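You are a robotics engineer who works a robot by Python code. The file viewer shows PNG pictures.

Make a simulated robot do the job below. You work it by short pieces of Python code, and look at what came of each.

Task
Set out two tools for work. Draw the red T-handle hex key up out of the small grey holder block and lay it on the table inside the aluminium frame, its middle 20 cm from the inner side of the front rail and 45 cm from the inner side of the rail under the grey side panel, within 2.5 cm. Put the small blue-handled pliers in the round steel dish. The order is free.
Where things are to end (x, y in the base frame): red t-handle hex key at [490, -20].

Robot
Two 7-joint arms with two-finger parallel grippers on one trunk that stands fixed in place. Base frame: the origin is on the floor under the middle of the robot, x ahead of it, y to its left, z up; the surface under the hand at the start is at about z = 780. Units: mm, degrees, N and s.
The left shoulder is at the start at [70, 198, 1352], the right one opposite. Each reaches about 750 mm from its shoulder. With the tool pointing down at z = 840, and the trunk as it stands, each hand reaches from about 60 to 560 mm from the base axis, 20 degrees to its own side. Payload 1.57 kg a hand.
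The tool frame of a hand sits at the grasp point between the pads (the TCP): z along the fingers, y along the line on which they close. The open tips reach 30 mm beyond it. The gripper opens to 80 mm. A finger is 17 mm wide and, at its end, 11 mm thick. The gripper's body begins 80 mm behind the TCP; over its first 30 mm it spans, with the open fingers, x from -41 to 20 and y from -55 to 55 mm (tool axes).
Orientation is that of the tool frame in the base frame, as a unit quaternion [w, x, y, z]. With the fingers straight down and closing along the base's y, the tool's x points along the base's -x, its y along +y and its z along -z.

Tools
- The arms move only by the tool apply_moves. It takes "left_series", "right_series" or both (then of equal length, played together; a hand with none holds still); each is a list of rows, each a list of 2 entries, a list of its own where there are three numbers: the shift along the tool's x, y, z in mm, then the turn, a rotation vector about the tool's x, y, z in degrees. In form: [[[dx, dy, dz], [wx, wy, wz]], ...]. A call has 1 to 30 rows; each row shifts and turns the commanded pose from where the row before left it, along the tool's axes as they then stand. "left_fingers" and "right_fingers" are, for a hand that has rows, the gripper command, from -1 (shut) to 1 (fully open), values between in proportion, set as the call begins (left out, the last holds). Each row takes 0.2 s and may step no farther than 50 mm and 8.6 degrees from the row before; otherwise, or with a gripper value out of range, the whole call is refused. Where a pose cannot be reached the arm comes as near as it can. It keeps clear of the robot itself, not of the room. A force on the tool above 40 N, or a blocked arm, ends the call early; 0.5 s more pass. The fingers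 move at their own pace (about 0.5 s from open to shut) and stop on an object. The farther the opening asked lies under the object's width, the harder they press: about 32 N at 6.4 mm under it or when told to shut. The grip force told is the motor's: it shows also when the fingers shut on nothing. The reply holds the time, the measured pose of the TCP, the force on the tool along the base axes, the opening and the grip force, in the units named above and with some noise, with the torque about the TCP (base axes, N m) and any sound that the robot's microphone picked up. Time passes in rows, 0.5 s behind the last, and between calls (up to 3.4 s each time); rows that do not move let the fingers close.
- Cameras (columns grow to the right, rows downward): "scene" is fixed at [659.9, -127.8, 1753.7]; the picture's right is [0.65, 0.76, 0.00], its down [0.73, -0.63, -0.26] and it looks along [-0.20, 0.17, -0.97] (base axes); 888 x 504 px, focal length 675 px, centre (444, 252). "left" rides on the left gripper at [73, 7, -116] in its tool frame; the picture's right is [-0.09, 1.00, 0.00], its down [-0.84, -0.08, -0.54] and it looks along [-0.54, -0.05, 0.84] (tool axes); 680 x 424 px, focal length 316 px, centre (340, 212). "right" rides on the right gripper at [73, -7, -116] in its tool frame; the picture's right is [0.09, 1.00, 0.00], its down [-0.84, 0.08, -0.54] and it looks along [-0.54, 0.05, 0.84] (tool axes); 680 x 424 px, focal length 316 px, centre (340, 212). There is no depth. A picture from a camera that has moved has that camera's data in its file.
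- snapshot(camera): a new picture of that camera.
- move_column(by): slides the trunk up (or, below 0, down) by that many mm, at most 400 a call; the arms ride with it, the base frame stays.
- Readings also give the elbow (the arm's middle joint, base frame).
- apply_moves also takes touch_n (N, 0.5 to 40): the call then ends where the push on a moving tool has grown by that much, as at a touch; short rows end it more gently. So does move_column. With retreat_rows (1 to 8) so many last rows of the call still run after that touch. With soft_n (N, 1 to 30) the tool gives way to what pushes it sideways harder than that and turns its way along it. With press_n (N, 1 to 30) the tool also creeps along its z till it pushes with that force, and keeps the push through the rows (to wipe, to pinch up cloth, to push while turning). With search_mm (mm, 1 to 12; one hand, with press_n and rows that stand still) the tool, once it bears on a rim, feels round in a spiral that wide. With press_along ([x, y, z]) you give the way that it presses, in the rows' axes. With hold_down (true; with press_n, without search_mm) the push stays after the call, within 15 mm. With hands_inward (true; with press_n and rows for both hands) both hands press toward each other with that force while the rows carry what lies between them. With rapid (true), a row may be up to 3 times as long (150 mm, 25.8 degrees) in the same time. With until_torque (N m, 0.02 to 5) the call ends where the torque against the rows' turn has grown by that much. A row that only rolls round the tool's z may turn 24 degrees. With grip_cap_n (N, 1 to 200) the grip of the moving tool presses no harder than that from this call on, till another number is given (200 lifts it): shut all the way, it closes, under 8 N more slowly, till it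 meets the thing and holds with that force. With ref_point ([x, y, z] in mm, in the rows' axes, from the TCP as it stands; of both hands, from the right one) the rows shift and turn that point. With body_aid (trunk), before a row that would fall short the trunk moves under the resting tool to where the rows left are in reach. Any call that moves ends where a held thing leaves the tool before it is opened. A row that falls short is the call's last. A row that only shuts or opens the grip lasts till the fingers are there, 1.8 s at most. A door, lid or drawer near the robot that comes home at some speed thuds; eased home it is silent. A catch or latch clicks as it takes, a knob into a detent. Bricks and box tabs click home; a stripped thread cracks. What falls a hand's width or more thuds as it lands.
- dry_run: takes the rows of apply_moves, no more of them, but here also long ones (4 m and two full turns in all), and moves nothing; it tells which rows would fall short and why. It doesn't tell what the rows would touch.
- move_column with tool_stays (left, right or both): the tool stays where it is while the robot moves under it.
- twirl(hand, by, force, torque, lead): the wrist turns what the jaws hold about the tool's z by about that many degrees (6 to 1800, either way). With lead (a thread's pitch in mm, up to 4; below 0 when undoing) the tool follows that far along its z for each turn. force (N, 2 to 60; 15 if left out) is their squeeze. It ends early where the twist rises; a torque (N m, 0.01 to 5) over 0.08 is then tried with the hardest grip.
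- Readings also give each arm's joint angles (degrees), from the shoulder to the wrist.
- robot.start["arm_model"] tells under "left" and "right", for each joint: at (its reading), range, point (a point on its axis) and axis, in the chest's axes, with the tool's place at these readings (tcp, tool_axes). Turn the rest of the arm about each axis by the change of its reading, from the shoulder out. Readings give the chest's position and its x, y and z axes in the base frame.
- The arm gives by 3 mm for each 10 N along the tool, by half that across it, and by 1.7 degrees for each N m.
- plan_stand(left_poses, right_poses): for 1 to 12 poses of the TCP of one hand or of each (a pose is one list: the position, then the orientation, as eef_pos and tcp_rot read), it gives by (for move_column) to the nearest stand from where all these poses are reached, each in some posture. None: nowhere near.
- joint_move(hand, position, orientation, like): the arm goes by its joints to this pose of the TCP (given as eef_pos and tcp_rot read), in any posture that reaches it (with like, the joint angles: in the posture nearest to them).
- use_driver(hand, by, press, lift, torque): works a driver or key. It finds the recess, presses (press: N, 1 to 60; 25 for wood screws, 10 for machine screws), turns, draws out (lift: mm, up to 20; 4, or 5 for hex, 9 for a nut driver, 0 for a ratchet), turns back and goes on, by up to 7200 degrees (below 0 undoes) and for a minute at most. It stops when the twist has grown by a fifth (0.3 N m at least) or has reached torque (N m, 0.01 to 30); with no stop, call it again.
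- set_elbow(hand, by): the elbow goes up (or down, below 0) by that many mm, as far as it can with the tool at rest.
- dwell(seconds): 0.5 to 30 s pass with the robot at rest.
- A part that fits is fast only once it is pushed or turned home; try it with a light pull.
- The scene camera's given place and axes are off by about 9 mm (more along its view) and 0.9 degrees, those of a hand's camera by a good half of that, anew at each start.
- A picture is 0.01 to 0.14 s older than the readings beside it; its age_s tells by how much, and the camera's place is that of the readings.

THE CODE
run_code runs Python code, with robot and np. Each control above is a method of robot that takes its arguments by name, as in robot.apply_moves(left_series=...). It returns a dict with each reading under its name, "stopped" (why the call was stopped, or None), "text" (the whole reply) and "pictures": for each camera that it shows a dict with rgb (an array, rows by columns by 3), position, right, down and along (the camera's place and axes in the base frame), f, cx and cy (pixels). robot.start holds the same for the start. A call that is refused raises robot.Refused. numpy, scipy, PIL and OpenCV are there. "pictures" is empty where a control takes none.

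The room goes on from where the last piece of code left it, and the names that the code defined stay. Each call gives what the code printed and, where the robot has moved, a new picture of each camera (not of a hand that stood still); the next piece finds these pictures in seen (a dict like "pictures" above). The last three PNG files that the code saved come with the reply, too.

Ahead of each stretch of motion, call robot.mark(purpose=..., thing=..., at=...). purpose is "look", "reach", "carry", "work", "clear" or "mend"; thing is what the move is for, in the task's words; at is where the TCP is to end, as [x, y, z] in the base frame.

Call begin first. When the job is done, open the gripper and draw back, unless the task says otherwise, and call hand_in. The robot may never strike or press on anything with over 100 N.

Request:
begin()

```text
The code runs in /workdir/runs/start0.
clock: 0.0
left_eef_pos: [495.9, 258.7, 1089.8]
left_tcp_rot: [-0.001, 0.0, 1.0, -0.001]
left_contact_force: [-0.2, -0.2, -0.9]
left_wrist_torque: [-0.01, 0.0, -0.01]
left_width: 80.0
left_finger_force: 0.0
left_joint angles: [48.3, 46.6, -45.6, 99.0, 64.0, -104.2, 38.1]
left_elbow: [223.7, 366.8, 1244.1]
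right_eef_pos: [501.2, -129.1, 1050.6]
right_tcp_rot: [-0.001, 0.0, 1.0, 0.0]
right_contact_force: [0.5, 0.2, 0.4]
right_wrist_torque: [0.0, 0.0, 0.0]
right_width: 80.0
right_finger_force: 0.0
right_joint angles: [35.9, 9.0, -31.2, 88.9, 26.9, -114.8, 34.0]
right_elbow: [236.1, -223.6, 1163.2]
trunk travel left (down, up): [-925.0, 15.0]
chest position: [4.3, 1.3, 1351.7]
chest axes: [[1.0, -0.0002, -0.0029], [0.0002, 1.0, -0.0006], [0.0029, 0.0006, 1.0]]
at 0 s; pictures: scene, right, left
```

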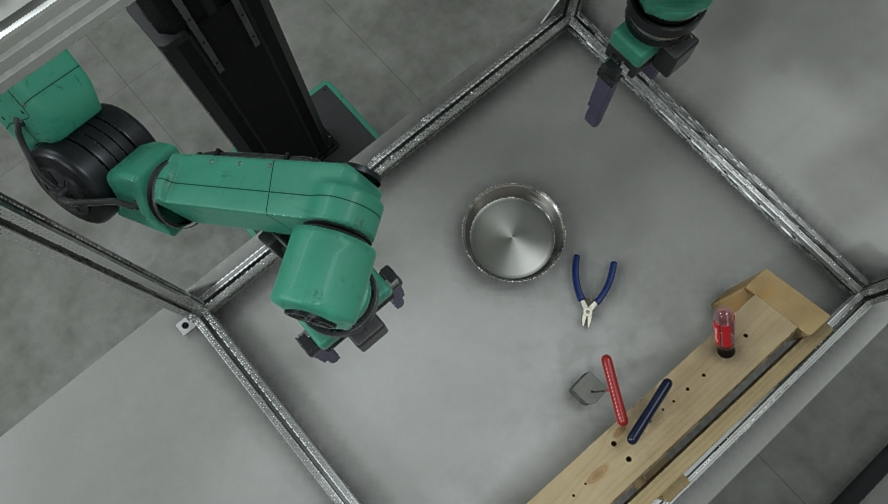

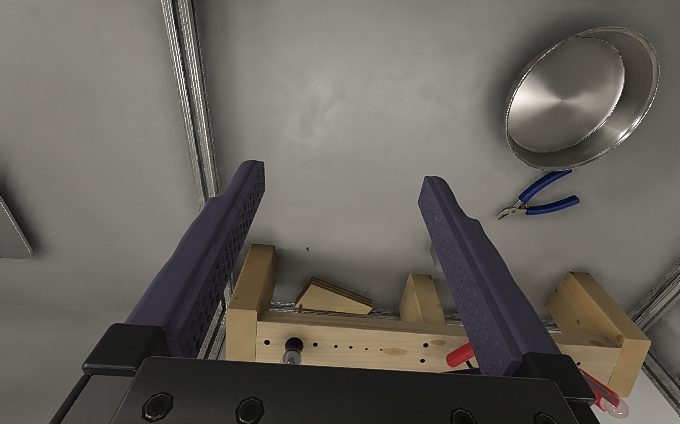

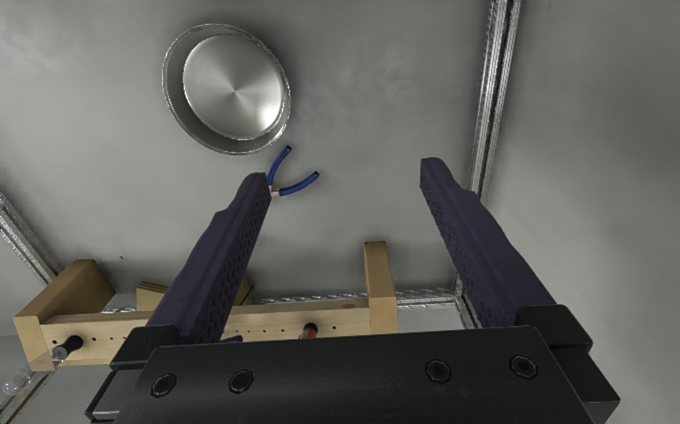

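```python
from PIL import Image
import json
S=robot.start
print([k for k in S])
P=S['pictures']
for k,p in P.items():
    print(k,{a:(b if a!='rgb' else b.shape) for a,b in p.items()})
def crop(p,box,s,name):
    im=Image.fromarray(np.asarray(p['rgb']).astype(np.uint8)).crop(box)
    im=im.resize((im.width*s,im.height*s),Image.BICUBIC); im.save(name)
crop(P['scene'],(540,230,760,470),5,'a.png')
crop(P['right'],(400,140,660,424),4,'b.png')
crop(P['left'],(140,100,420,380),4,'c.png')
print(S['arm_model'])
```

```text
['stopped', 'text', 'clock', 'left_eef_pos', 'left_tcp_rot', 'left_contact_force', 'left_wrist_torque', 'left_width', 'left_finger_force', 'left_joint angles', 'left_elbow', 'right_eef_pos', 'right_tcp_rot', 'right_contact_force', 'right_wrist_torque', 'right_width', 'right_finger_force', 'right_joint angles', 'right_elbow', 'trunk travel left (down, up)', 'chest position', 'chest axes', 'pictures', 'arm_model']
scene {'position': array([ 659.9, -127.8, 1753.7]), 'right': array([0.6533, 0.7571, 0.    ]), 'down': array([ 0.7311, -0.6308, -0.26  ]), 'along': array([-0.1969,  0.1698, -0.9656]), 'f': 674.7, 'cx': 444.0, 'cy': 252.0, 'age_s': 0.093, 'rgb': (504, 888, 3)}
right {'position': array([ 428. , -136.6, 1167.7]), 'right': array([-9.230e-02,  9.957e-01, -1.000e-04]), 'down': array([0.837 , 0.0776, 0.5416]), 'along': array([ 0.5393,  0.0499, -0.8406]), 'f': 315.7, 'cx': 340.0, 'cy': 212.0, 'age_s': 0.085, 'rgb': (424, 680, 3)}
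left {'position': array([ 423.8,  267.1, 1205. ]), 'right': array([ 0.092 ,  0.9957, -0.0027]), 'down': array([ 0.8379, -0.076 ,  0.5405]), 'along': array([ 0.538 , -0.052 , -0.8413]), 'f': 315.7, 'cx': 340.0, 'cy': 212.0, 'age_s': 0.106, 'rgb': (424, 680, 3)}
{'left': {'at': [48.3, 46.6, -45.56, 99.05, 64.02, -104.25, 38.14], 'range': [[-66.0, 170.0], [-23.0, 147.0], [-147.0, 147.0], [2.0, 144.0], [-164.0, 164.0], [-115.0, 115.0], [-172.0, 172.0]], 'point': [[66.0, 132.7, 0.6], [66.0, 197.5, 0.6], [104.6, 252.0, -33.5], [218.2, 365.5, -108.1], [305.5, 328.6, -97.1], [488.6, 257.7, -48.5], [488.8, 257.7, -103.5]], 'axis': [[0.0, -1.0, -0.0006], [0.6631, -0.0005, 0.7485], [-0.5143, -0.7268, 0.4552], [-0.0926, -0.4806, -0.872], [-0.7611, 0.5989, -0.2492], [-0.6177, -0.7864, -0.0034], [-0.0046, -0.0007, 1.0]], 'slides': [False, False, False, False, False, False, False], 'tcp': [489.5, 257.8, -258.5], 'tool_axes': [[-1.0, 0.0002, -0.0046], [0.0002, 1.0, 0.0007], [0.0046, 0.0007, -1.0]]}, 'right': {'at': [35.95, 8.99, -31.17, 88.85, 26.93, -114.79, 34.05], 'range': [[-66.0, 170.0], [-23.0, 147.0], [-147.0, 147.0], [2.0, 144.0], [-164.0, 164.0], [-115.0, 115.0], [-172.0, 172.0]], 'point': [[66.0, -134.4, 0.4], [66.0, -199.2, 0.4], [109.7, -210.9, -59.4], [232.0, -223.9, -186.8], [316.2, -182.2, -170.6], [493.9, -131.3, -88.4], [494.1, -131.2, -143.4]], 'axis': [[0.0, -1.0, -0.0006], [-0.8078, 0.0004, -0.5894], [0.5822, -0.1557, -0.798], [0.3394, -0.8453, 0.4125], [0.7503, 0.5078, 0.4232], [0.5596, -0.8288, 0.0024], [0.0049, 0.0004, -1.0]], 'slides': [False, False, False, False, False, False, False], 'tcp': [494.9, -131.2, -298.4], 'tool_axes': [[-1.0, 0.0004, -0.0049], [0.0004, 1.0, 0.0004], [0.0049, 0.0004, -1.0]]}}
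at 0 s; pictures: a.png, b.png, c.png
```

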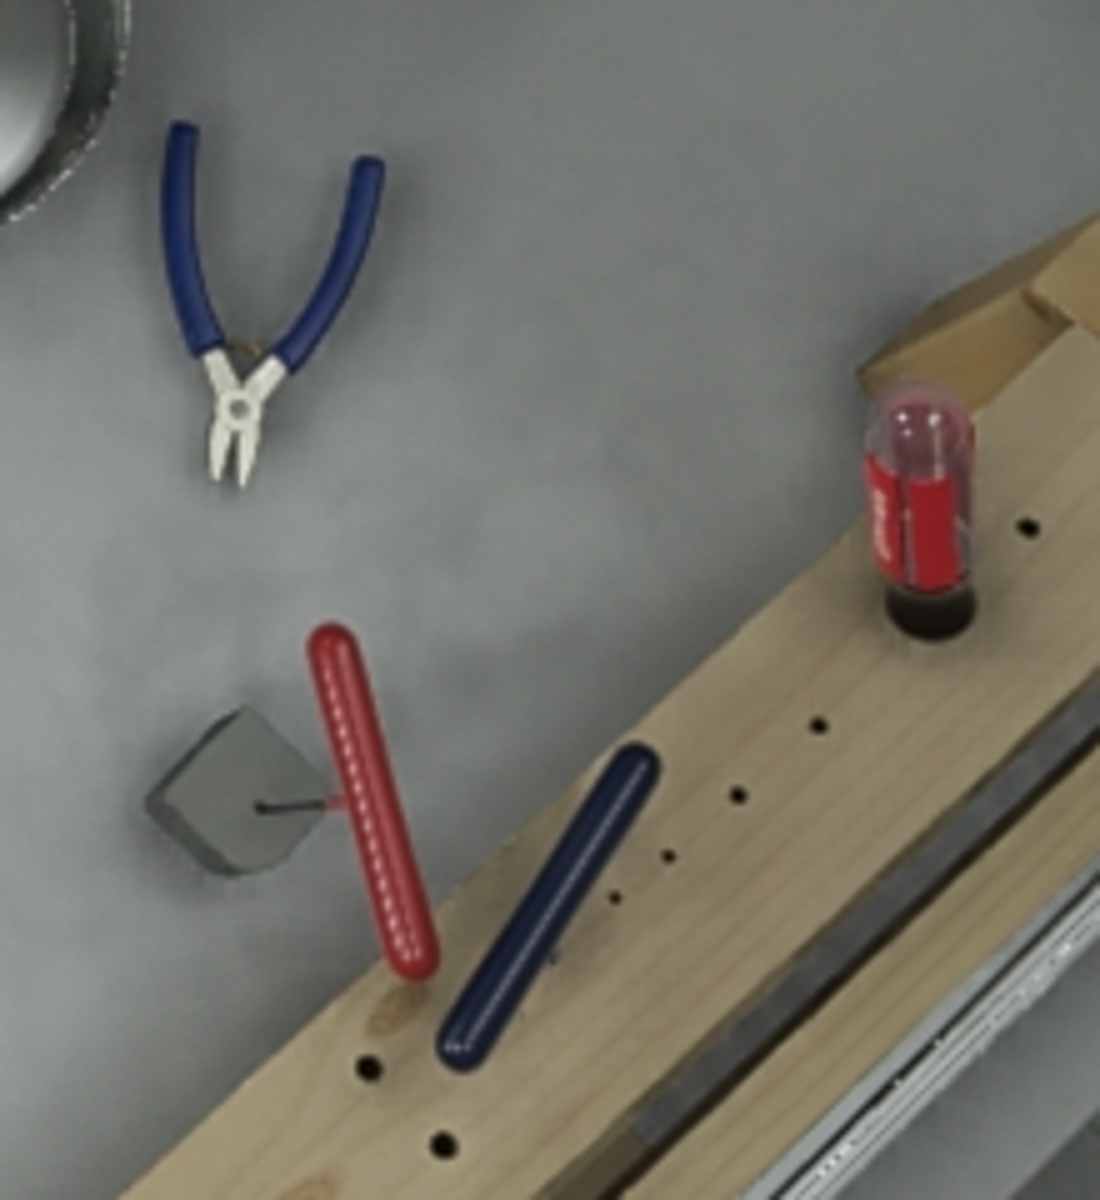

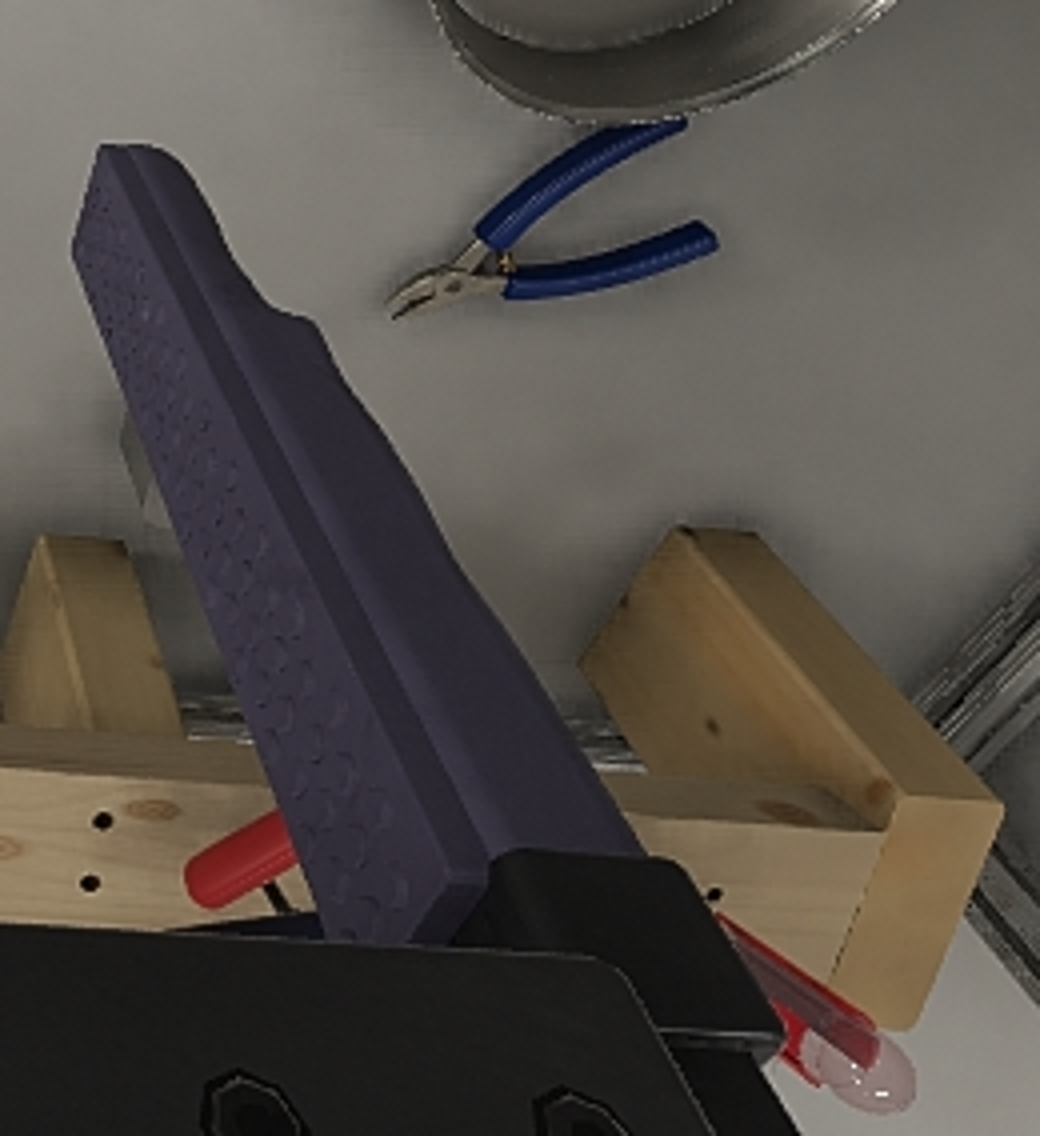

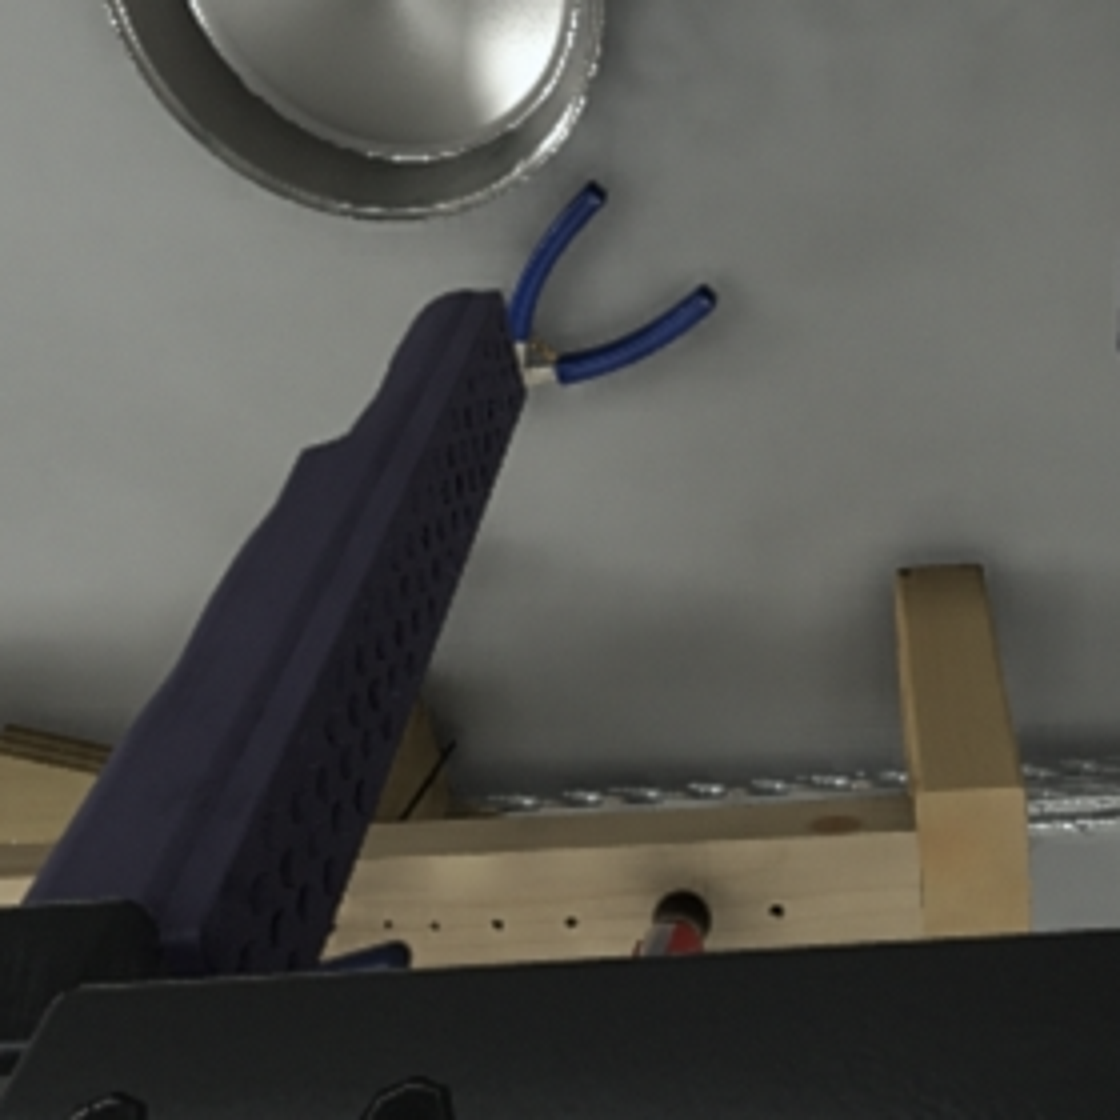

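```python
np.set_printoptions(precision=1,suppress=True)
def ray(p,u,v):
    d=p['along']+p['right']*(u-p['cx'])/p['f']+p['down']*(v-p['cy'])/p['f']
    return np.array(p['position'],float),d/np.linalg.norm(d)
def onz(p,u,v,z):
    o,d=ray(p,u,v); return o+d*(z-o[2])/d[2]
def proj(p,X):
    r=np.array(X,float)-p['position']; z=r@p['along']
    return np.array([p['cx']+p['f']*(r@p['right'])/z,p['cy']+p['f']*(r@p['down'])/z])
def tri(*obs):
    A=np.zeros((3,3));b=np.zeros(3)
    for p,u,v in obs:
        o,d=ray(p,u,v);M=np.eye(3)-np.outer(d,d);A+=M;b+=M@o
    X=np.linalg.solve(A,b)
    return X,[np.round(proj(p,X)-[u,v],1) for p,u,v in obs]
sc,R0,L0=P['scene'],P['right'],P['left']
A=lambda x,y:(sc,540+x/5,230+y/5)
B=lambda x,y:(R0,400+x/4,140+y/4)
C=lambda x,y:(L0,140+x/4,100+y/4)
print('handle1 tip',tri(A(183,128),B(683,122),C(596,190)))
print('handle2 tip',tri(A(370,162),B(708,235),C(708,293)))
print('spring',tri(A(252,350),B(505,263),C(540,352)))
print('pivot',tri(A(239,408),B(454,286)))
print('tips',tri(A(228,485),B(390,313)))
print('red end', tri(A(414,955),B(210,882)))
print('hole1',tri(A(369,1068),B(102,821)))
print('hole2',tri(A(443,1145),B(90,883)))
print('hole far',tri(A(1028,527),B(714,893),C(776,911)))
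print('dish ctr',tri((sc,512,237),(R0,563,101),(L0,236,91)))
print('rack corner',tri(A(857,375),B(680,528),C(897,570)))
for z in (780,800,820): print(z,onz(*A(260,807),z),onz(*A(147,803),z))
for z in (880,900,920,940,960): print(z,onz(*A(373,802),z),onz(*A(332,645),z),onz(*A(414,955),z))
crop(sc,(150,0,888,504),2,'a.png')
crop(R0,(0,0,680,424),2,'b.png')
crop(L0,(0,0,680,424),2,'c.png')
```

```text
handle1 tip (array([585.4, 185.2, 782.4]), [array([-6.3, -3.2]), array([-3.4,  2.9]), array([4.7, 3.2])])
handle2 tip (array([629.6, 219.8, 778.3]), [array([-6.9, -2.2]), array([-3.1,  3.2]), array([5. , 2.3])])
spring (array([647.7, 152.9, 779.2]), [array([-7.2, -2.1]), array([-2.1,  3.4]), array([5.1, 1.9])])
pivot (array([665.6, 151.2, 759.2]), [array([ 0.2, -1.4]), array([-1.6,  0.4])])
tips (array([680.5, 132.6, 757.8]), [array([ 0.2, -1.1]), array([-1.1,  0.3])])
red end (array([786.9,  40.3, 934. ]), [array([-0.4,  0.7]), array([ 0.7, -0. ])])
hole1 (array([804. ,  18.5, 902.2]), [array([-0.9,  1.6]), array([ 1.7, -0.1])])
hole2 (array([826.7,  17.8, 910.9]), [array([-1. ,  1.7]), array([ 1.7, -0. ])])
hole far (array([810.8, 228.5, 914.1]), [array([-6.3, -0.1]), array([-1.8,  1.2]), array([4.6, 2.2])])
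dish ctr (array([501.4, 131.4, 785.6]), [array([-6.1, -3.5]), array([-3.5,  5.8]), array([4.3, 2. ])])
rack corner (array([771.2, 284.4, 772.5]), [array([-6.6, -1.1]), array([-2.7,  2.1]), array([4.6, 1.7])])
780 [753.   68.5 780. ] [731.3  45.1 780. ]
800 [751.1  64.5 800. ] [729.8  41.5 800. ]
820 [749.2  60.5 820. ] [728.4  38.  820. ]
880 [761.3  71.  880. ] [726.1  90.9 880. ] [795.   52.3 880. ]
900 [759.   66.4 900. ] [724.6  85.9 900. ] [791.9  48.1 900. ]
920 [756.7  61.9 920. ] [723.1  80.9 920. ] [788.8  44.  920. ]
940 [754.3  57.3 940. ] [721.6  75.9 940. ] [785.7  39.9 940. ]
960 [752.   52.8 960. ] [720.   70.9 960. ] [782.6  35.8 960. ]
at 0 s; pictures: a.png, b.png, c.png
```

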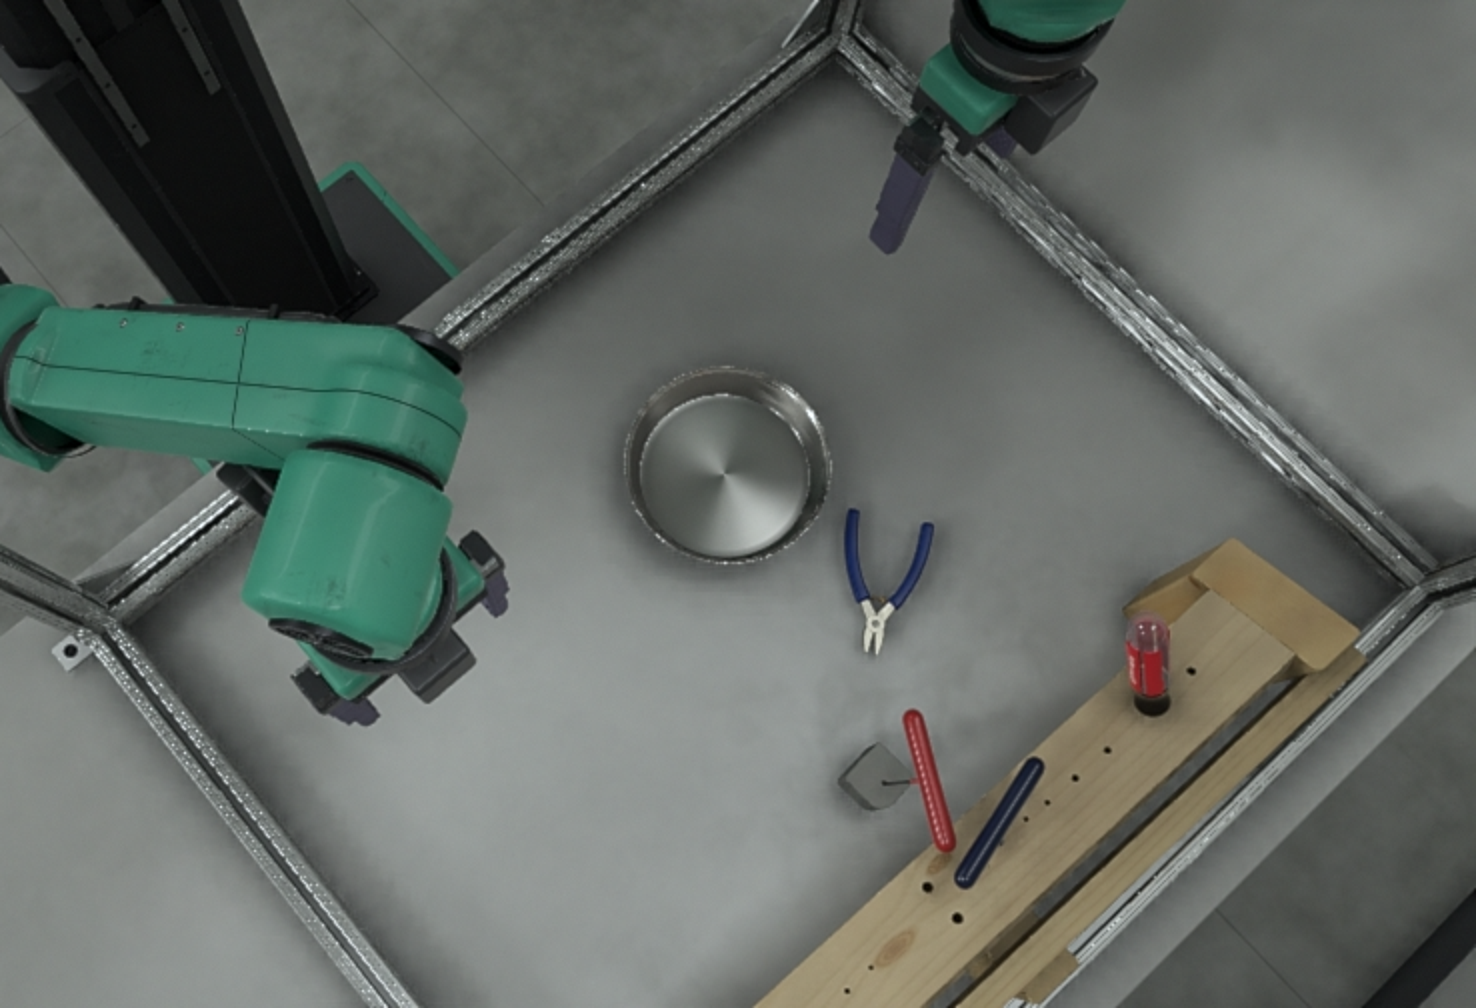

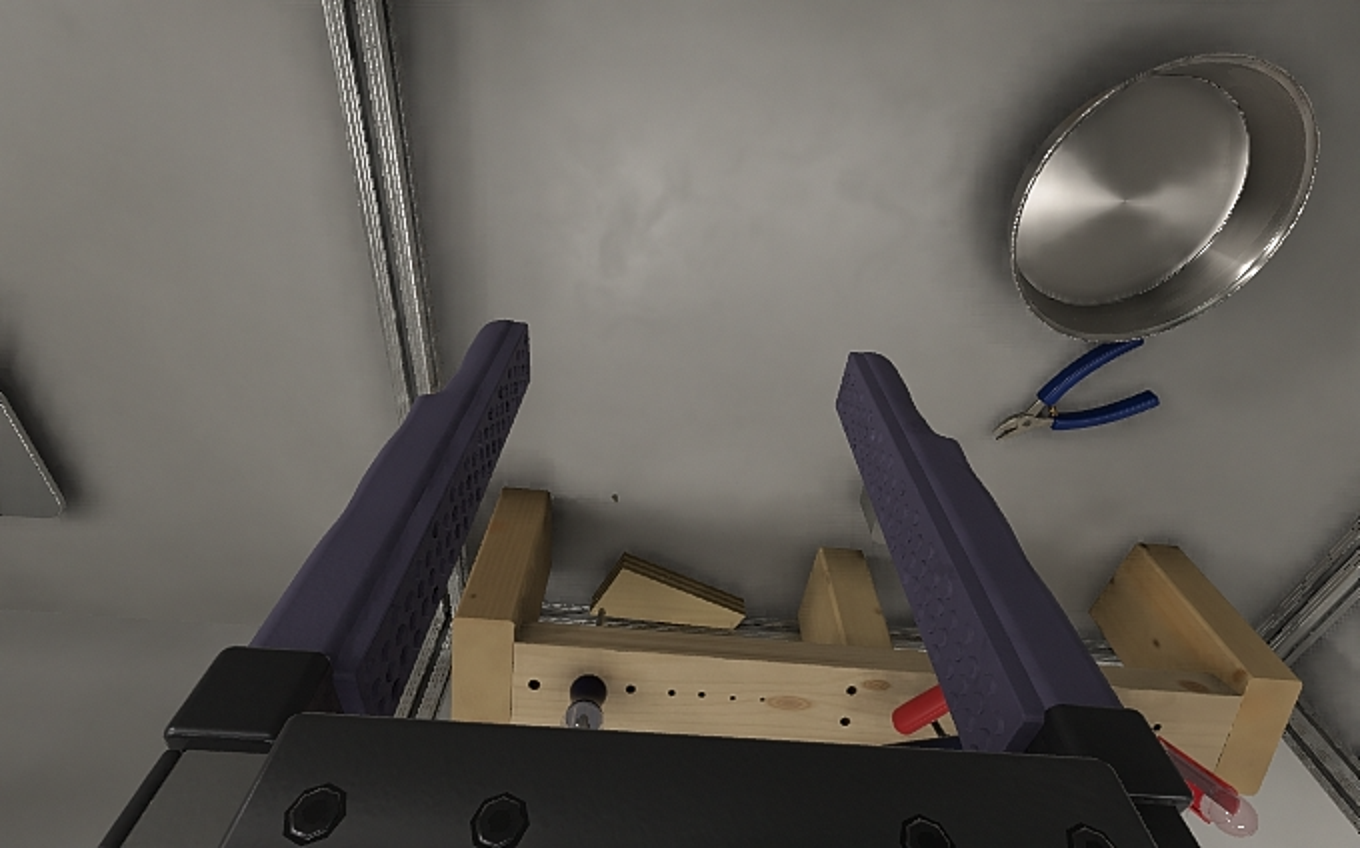

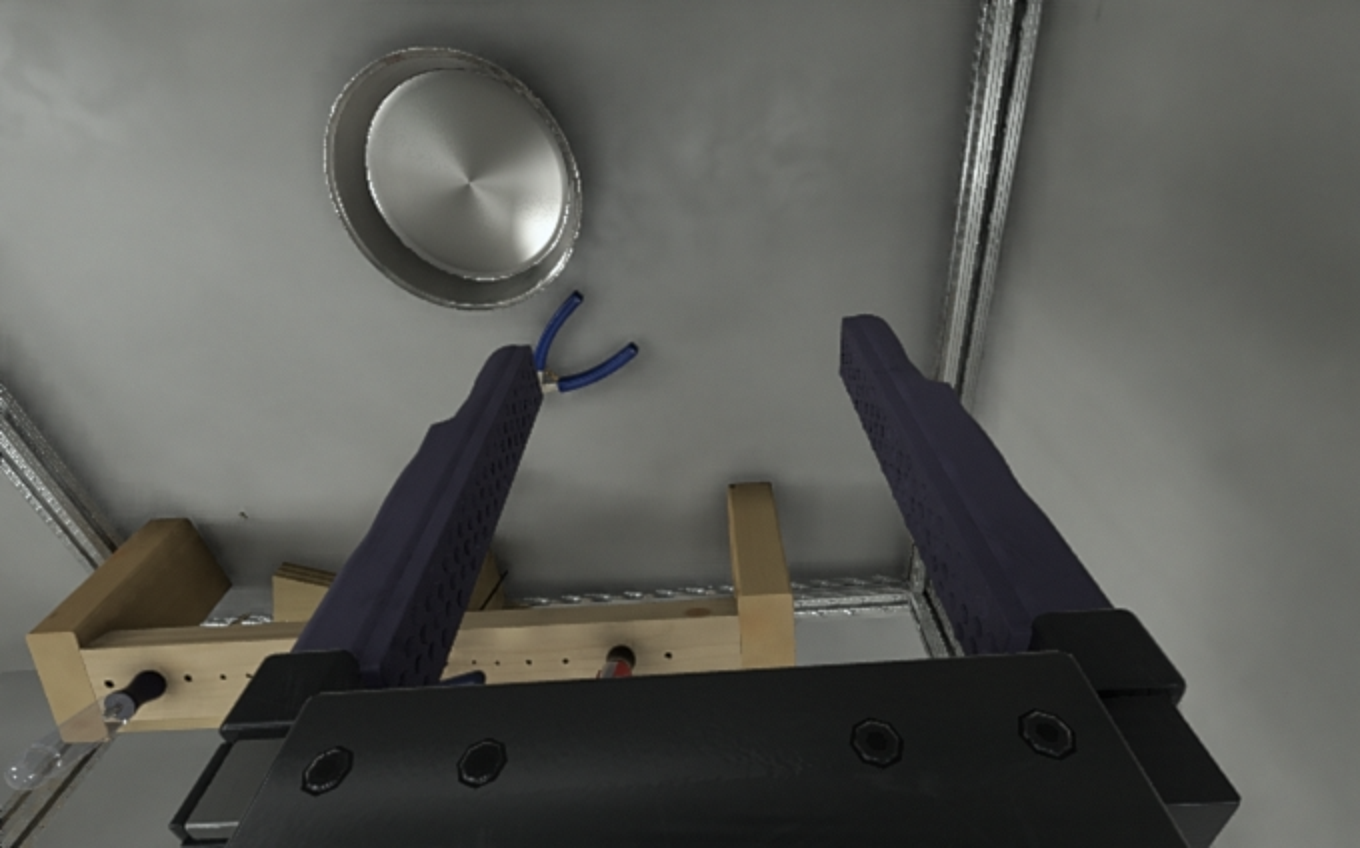

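```python
from scipy.spatial.transform import Rotation as Rot
D=lambda x,y:(sc,150+x/2,y/2)
for z in (780,800,820):
    print(z,'corner FR',onz(*D(112,622),z),'FL',onz(*D(838,52),z),'BL',onz(*D(1412,588),z),'right rail',onz(*D(420,1005),z))
# post
for u,v in [(100,250),(0,197),(0,222)]:
    print([onz(sc,u,v,z) for z in (900,1000,1100,1200,1300,1400)])
print('top rail',[ (onz(sc,0,85,z),onz(sc,135,0,z)) for z in (1300,1400,1500)])
print('blue',[ (onz(*A(636,765),z),onz(*A(460,1048),z)) for z in (920,940,960)], onz(*A(552,958),905))
print('rack front edge',onz(*A(120,1198),905),onz(*A(860,525),905))
AM=S['arm_model']
def fk(hand,q,chest=None):
    m=AM[hand];Rm=np.eye(3);t=np.zeros(3);pts=[]
    for i in range(7):
        p=np.array(m['point'][i]);a=np.array(m['axis'][i]);a=a/np.linalg.norm(a)
        pts.append(Rm@p+t)
        Ri=Rot.from_rotvec(a*np.radians(q[i]-m['at'][i])).as_matrix()
        t=t+Rm@(p-Ri@p);Rm=Rm@Ri
    c=np.array(S['chest position']) if chest is None else np.array(chest)
    CA=np.array(S['chest axes']).T
    T=np.array(m['tool_axes']).T
    return c+CA@(Rm@np.array(m['tcp'])+t),CA@Rm@T,np.array([c+CA@p for p in pts])
for h in ('left','right'):
    print(fk(h,AM[h]['at']))
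    for e in (2,10,20,30,40,50):
        q=list(AM[h]['at']);q[3]=e;pts=fk(h,q)[2];print(e,np.linalg.norm(pts[5]-pts[1]))
r=robot.dry_run(left_series=[[[-40,0,0],[0,0,0]]]*3)
print(r)
crop(sc,(0,0,444,400),3,'a.png')
```

```text
780 corner FR [ 301.9 -278.   780. ] FL [304.4 450.1 780. ] BL [905.4 460.2 780. ] right rail [ 653.7 -273.2  780. ]
800 corner FR [ 309.2 -274.9  800. ] FL [311.7 438.2 800. ] BL [900.4 448.1 800. ] right rail [ 653.8 -270.3  800. ]
820 corner FR [ 316.6 -271.8  820. ] FL [319.  426.3 820. ] BL [895.3 436.  820. ] right rail [ 653.9 -267.3  820. ]
[array([ 189. , -317.5,  900. ]), array([ 244.2, -295.2, 1000. ]), array([ 299.3, -273. , 1100. ]), array([ 354.5, -250.8, 1200. ]), array([ 409.7, -228.6, 1300. ]), array([ 464.8, -206.4, 1400. ])]
[array([  39.4, -378.2,  900. ]), array([ 112.1, -348.9, 1000. ]), array([ 184.8, -319.5, 1100. ]), array([ 257.5, -290.2, 1200. ]), array([ 330.1, -260.9, 1300. ]), array([ 402.8, -231.5, 1400. ])]
[array([  69.9, -396.6,  900. ]), array([ 139. , -365.1, 1000. ]), array([ 208.1, -333.6, 1100. ]), array([ 277.2, -302.1, 1200. ]), array([ 346.4, -270.6, 1300. ]), array([ 415.5, -239.2, 1400. ])]
top rail [(array([ 253.3, -214.5, 1300. ]), array([ 258.1,  -97.2, 1300. ])), (array([ 342.9, -195.4, 1400. ]), array([ 346.7, -103.9, 1400. ])), (array([ 432.5, -176.3, 1500. ]), array([ 435.2, -110.7, 1500. ]))]
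blue [(array([792.1, 116.5, 920. ]), array([811.2,  37.2, 920. ])), (array([789. , 110.7, 940. ]), array([807.6,  33.2, 940. ])), (array([785.8, 104.8, 960. ]), array([804. ,  29.2, 960. ]))] [813.6  72.1 905. ]
rack front edge [785.3 -46.1 905. ] [789.7 206.5 905. ]
(array([ 493.1,  258.8, 1091.6]), array([[-1.,  0.,  0.],
       [ 0.,  1.,  0.],
       [-0.,  0., -1.]]), array([[  70.3,  134. , 1352. ],
       [  70.3,  198.8, 1352. ],
       [ 108.9,  253.3, 1317.7],
       [ 222.3,  366.7, 1242.7],
       [ 309.6,  329.8, 1253.5],
       [ 492.8,  258.9, 1301.6],
       [ 492.9,  258.8, 1246.6]]))
2 539.8747969536829
10 545.1217880780555
20 547.9774944638714
30 546.6993881704364
40 541.2974463346873
50 531.813894648765
(array([ 498.3, -130.2, 1051.9]), array([[-1.,  0.,  0.],
       [ 0.,  1., -0.],
       [-0., -0., -1.]]), array([[  70.3, -133.1, 1352. ],
       [  70.3, -197.9, 1352. ],
       [ 113.8, -209.7, 1292.1],
       [ 235.7, -222.8, 1164.4],
       [ 320. , -181.1, 1180.3],
       [ 497.9, -130.2, 1261.9],
       [ 498. , -130.1, 1206.9]]))
2 539.4429025366396
10 543.04194957517
20 543.8717698507985
30 540.6203024113336
40 533.3133482603615
50 522.0089868371326
{'stopped': None, 'text': 'every row is in reach', 'every row is in reach': '', 'pictures': {}}
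at 0 s; pictures: scene, a.png
```

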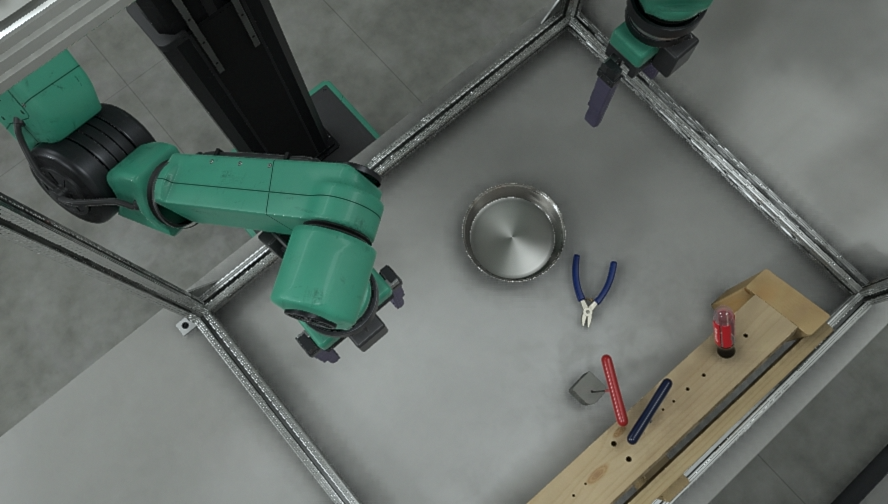

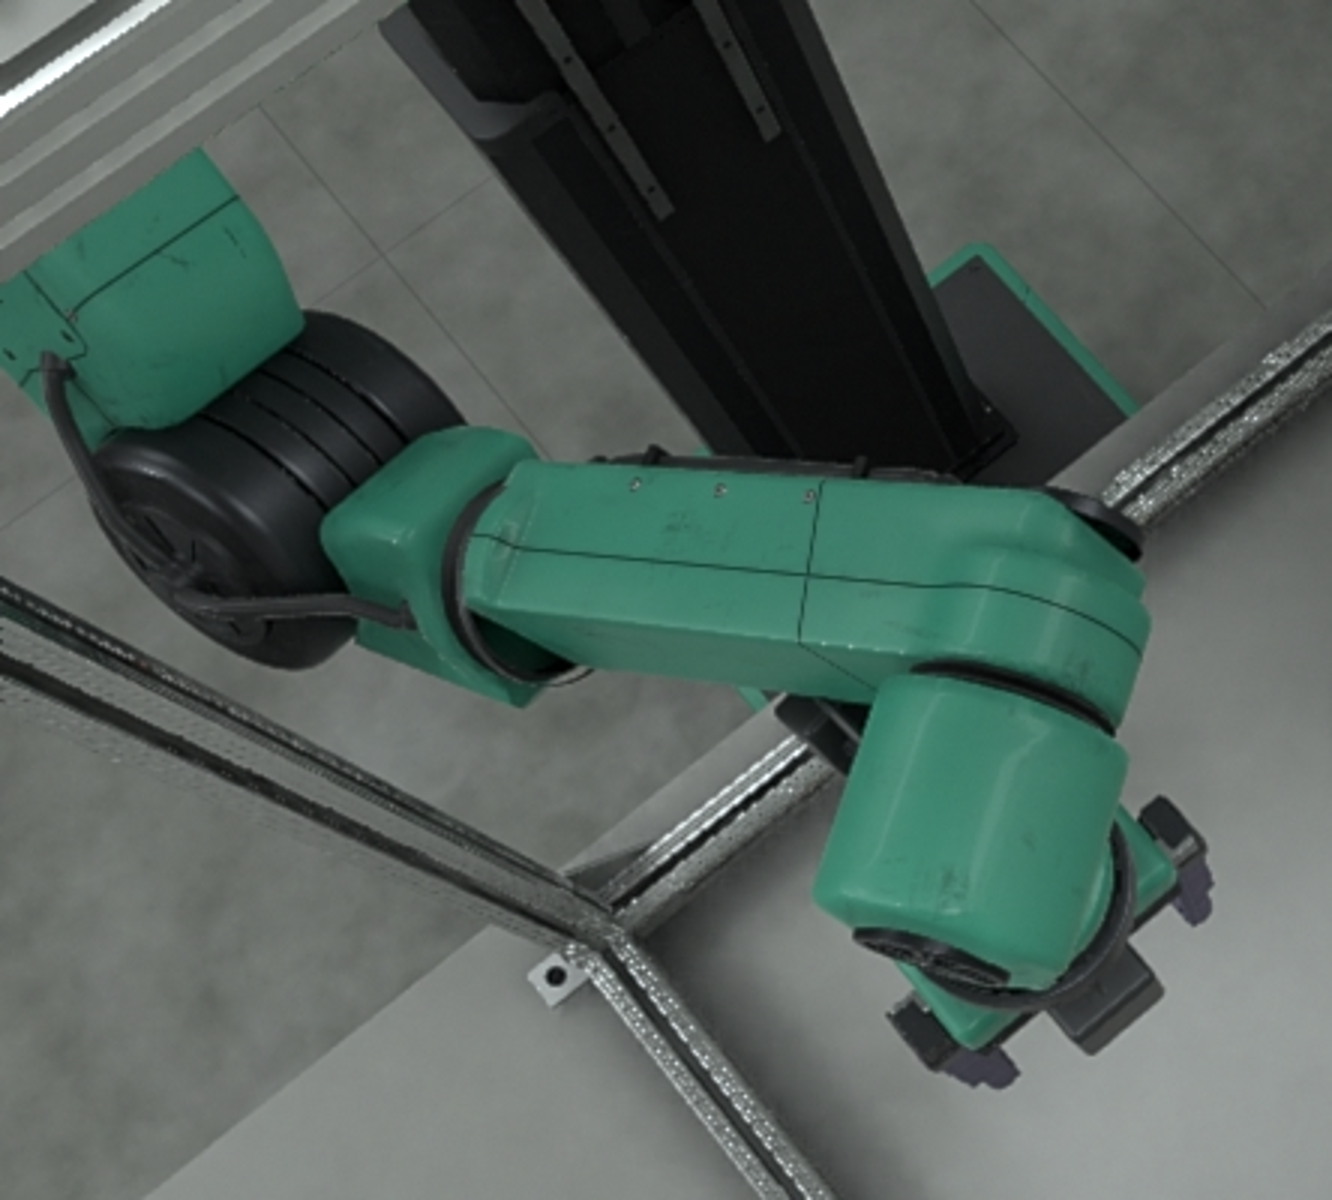

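```python
crop(R0,(200,130,480,400),5,'a.png')
crop(L0,(0,220,280,410),5,'b.png')
crop(sc,(520,250,860,504),4,'c.png')
```

```text
at 0 s; pictures: a.png, b.png, c.png
```

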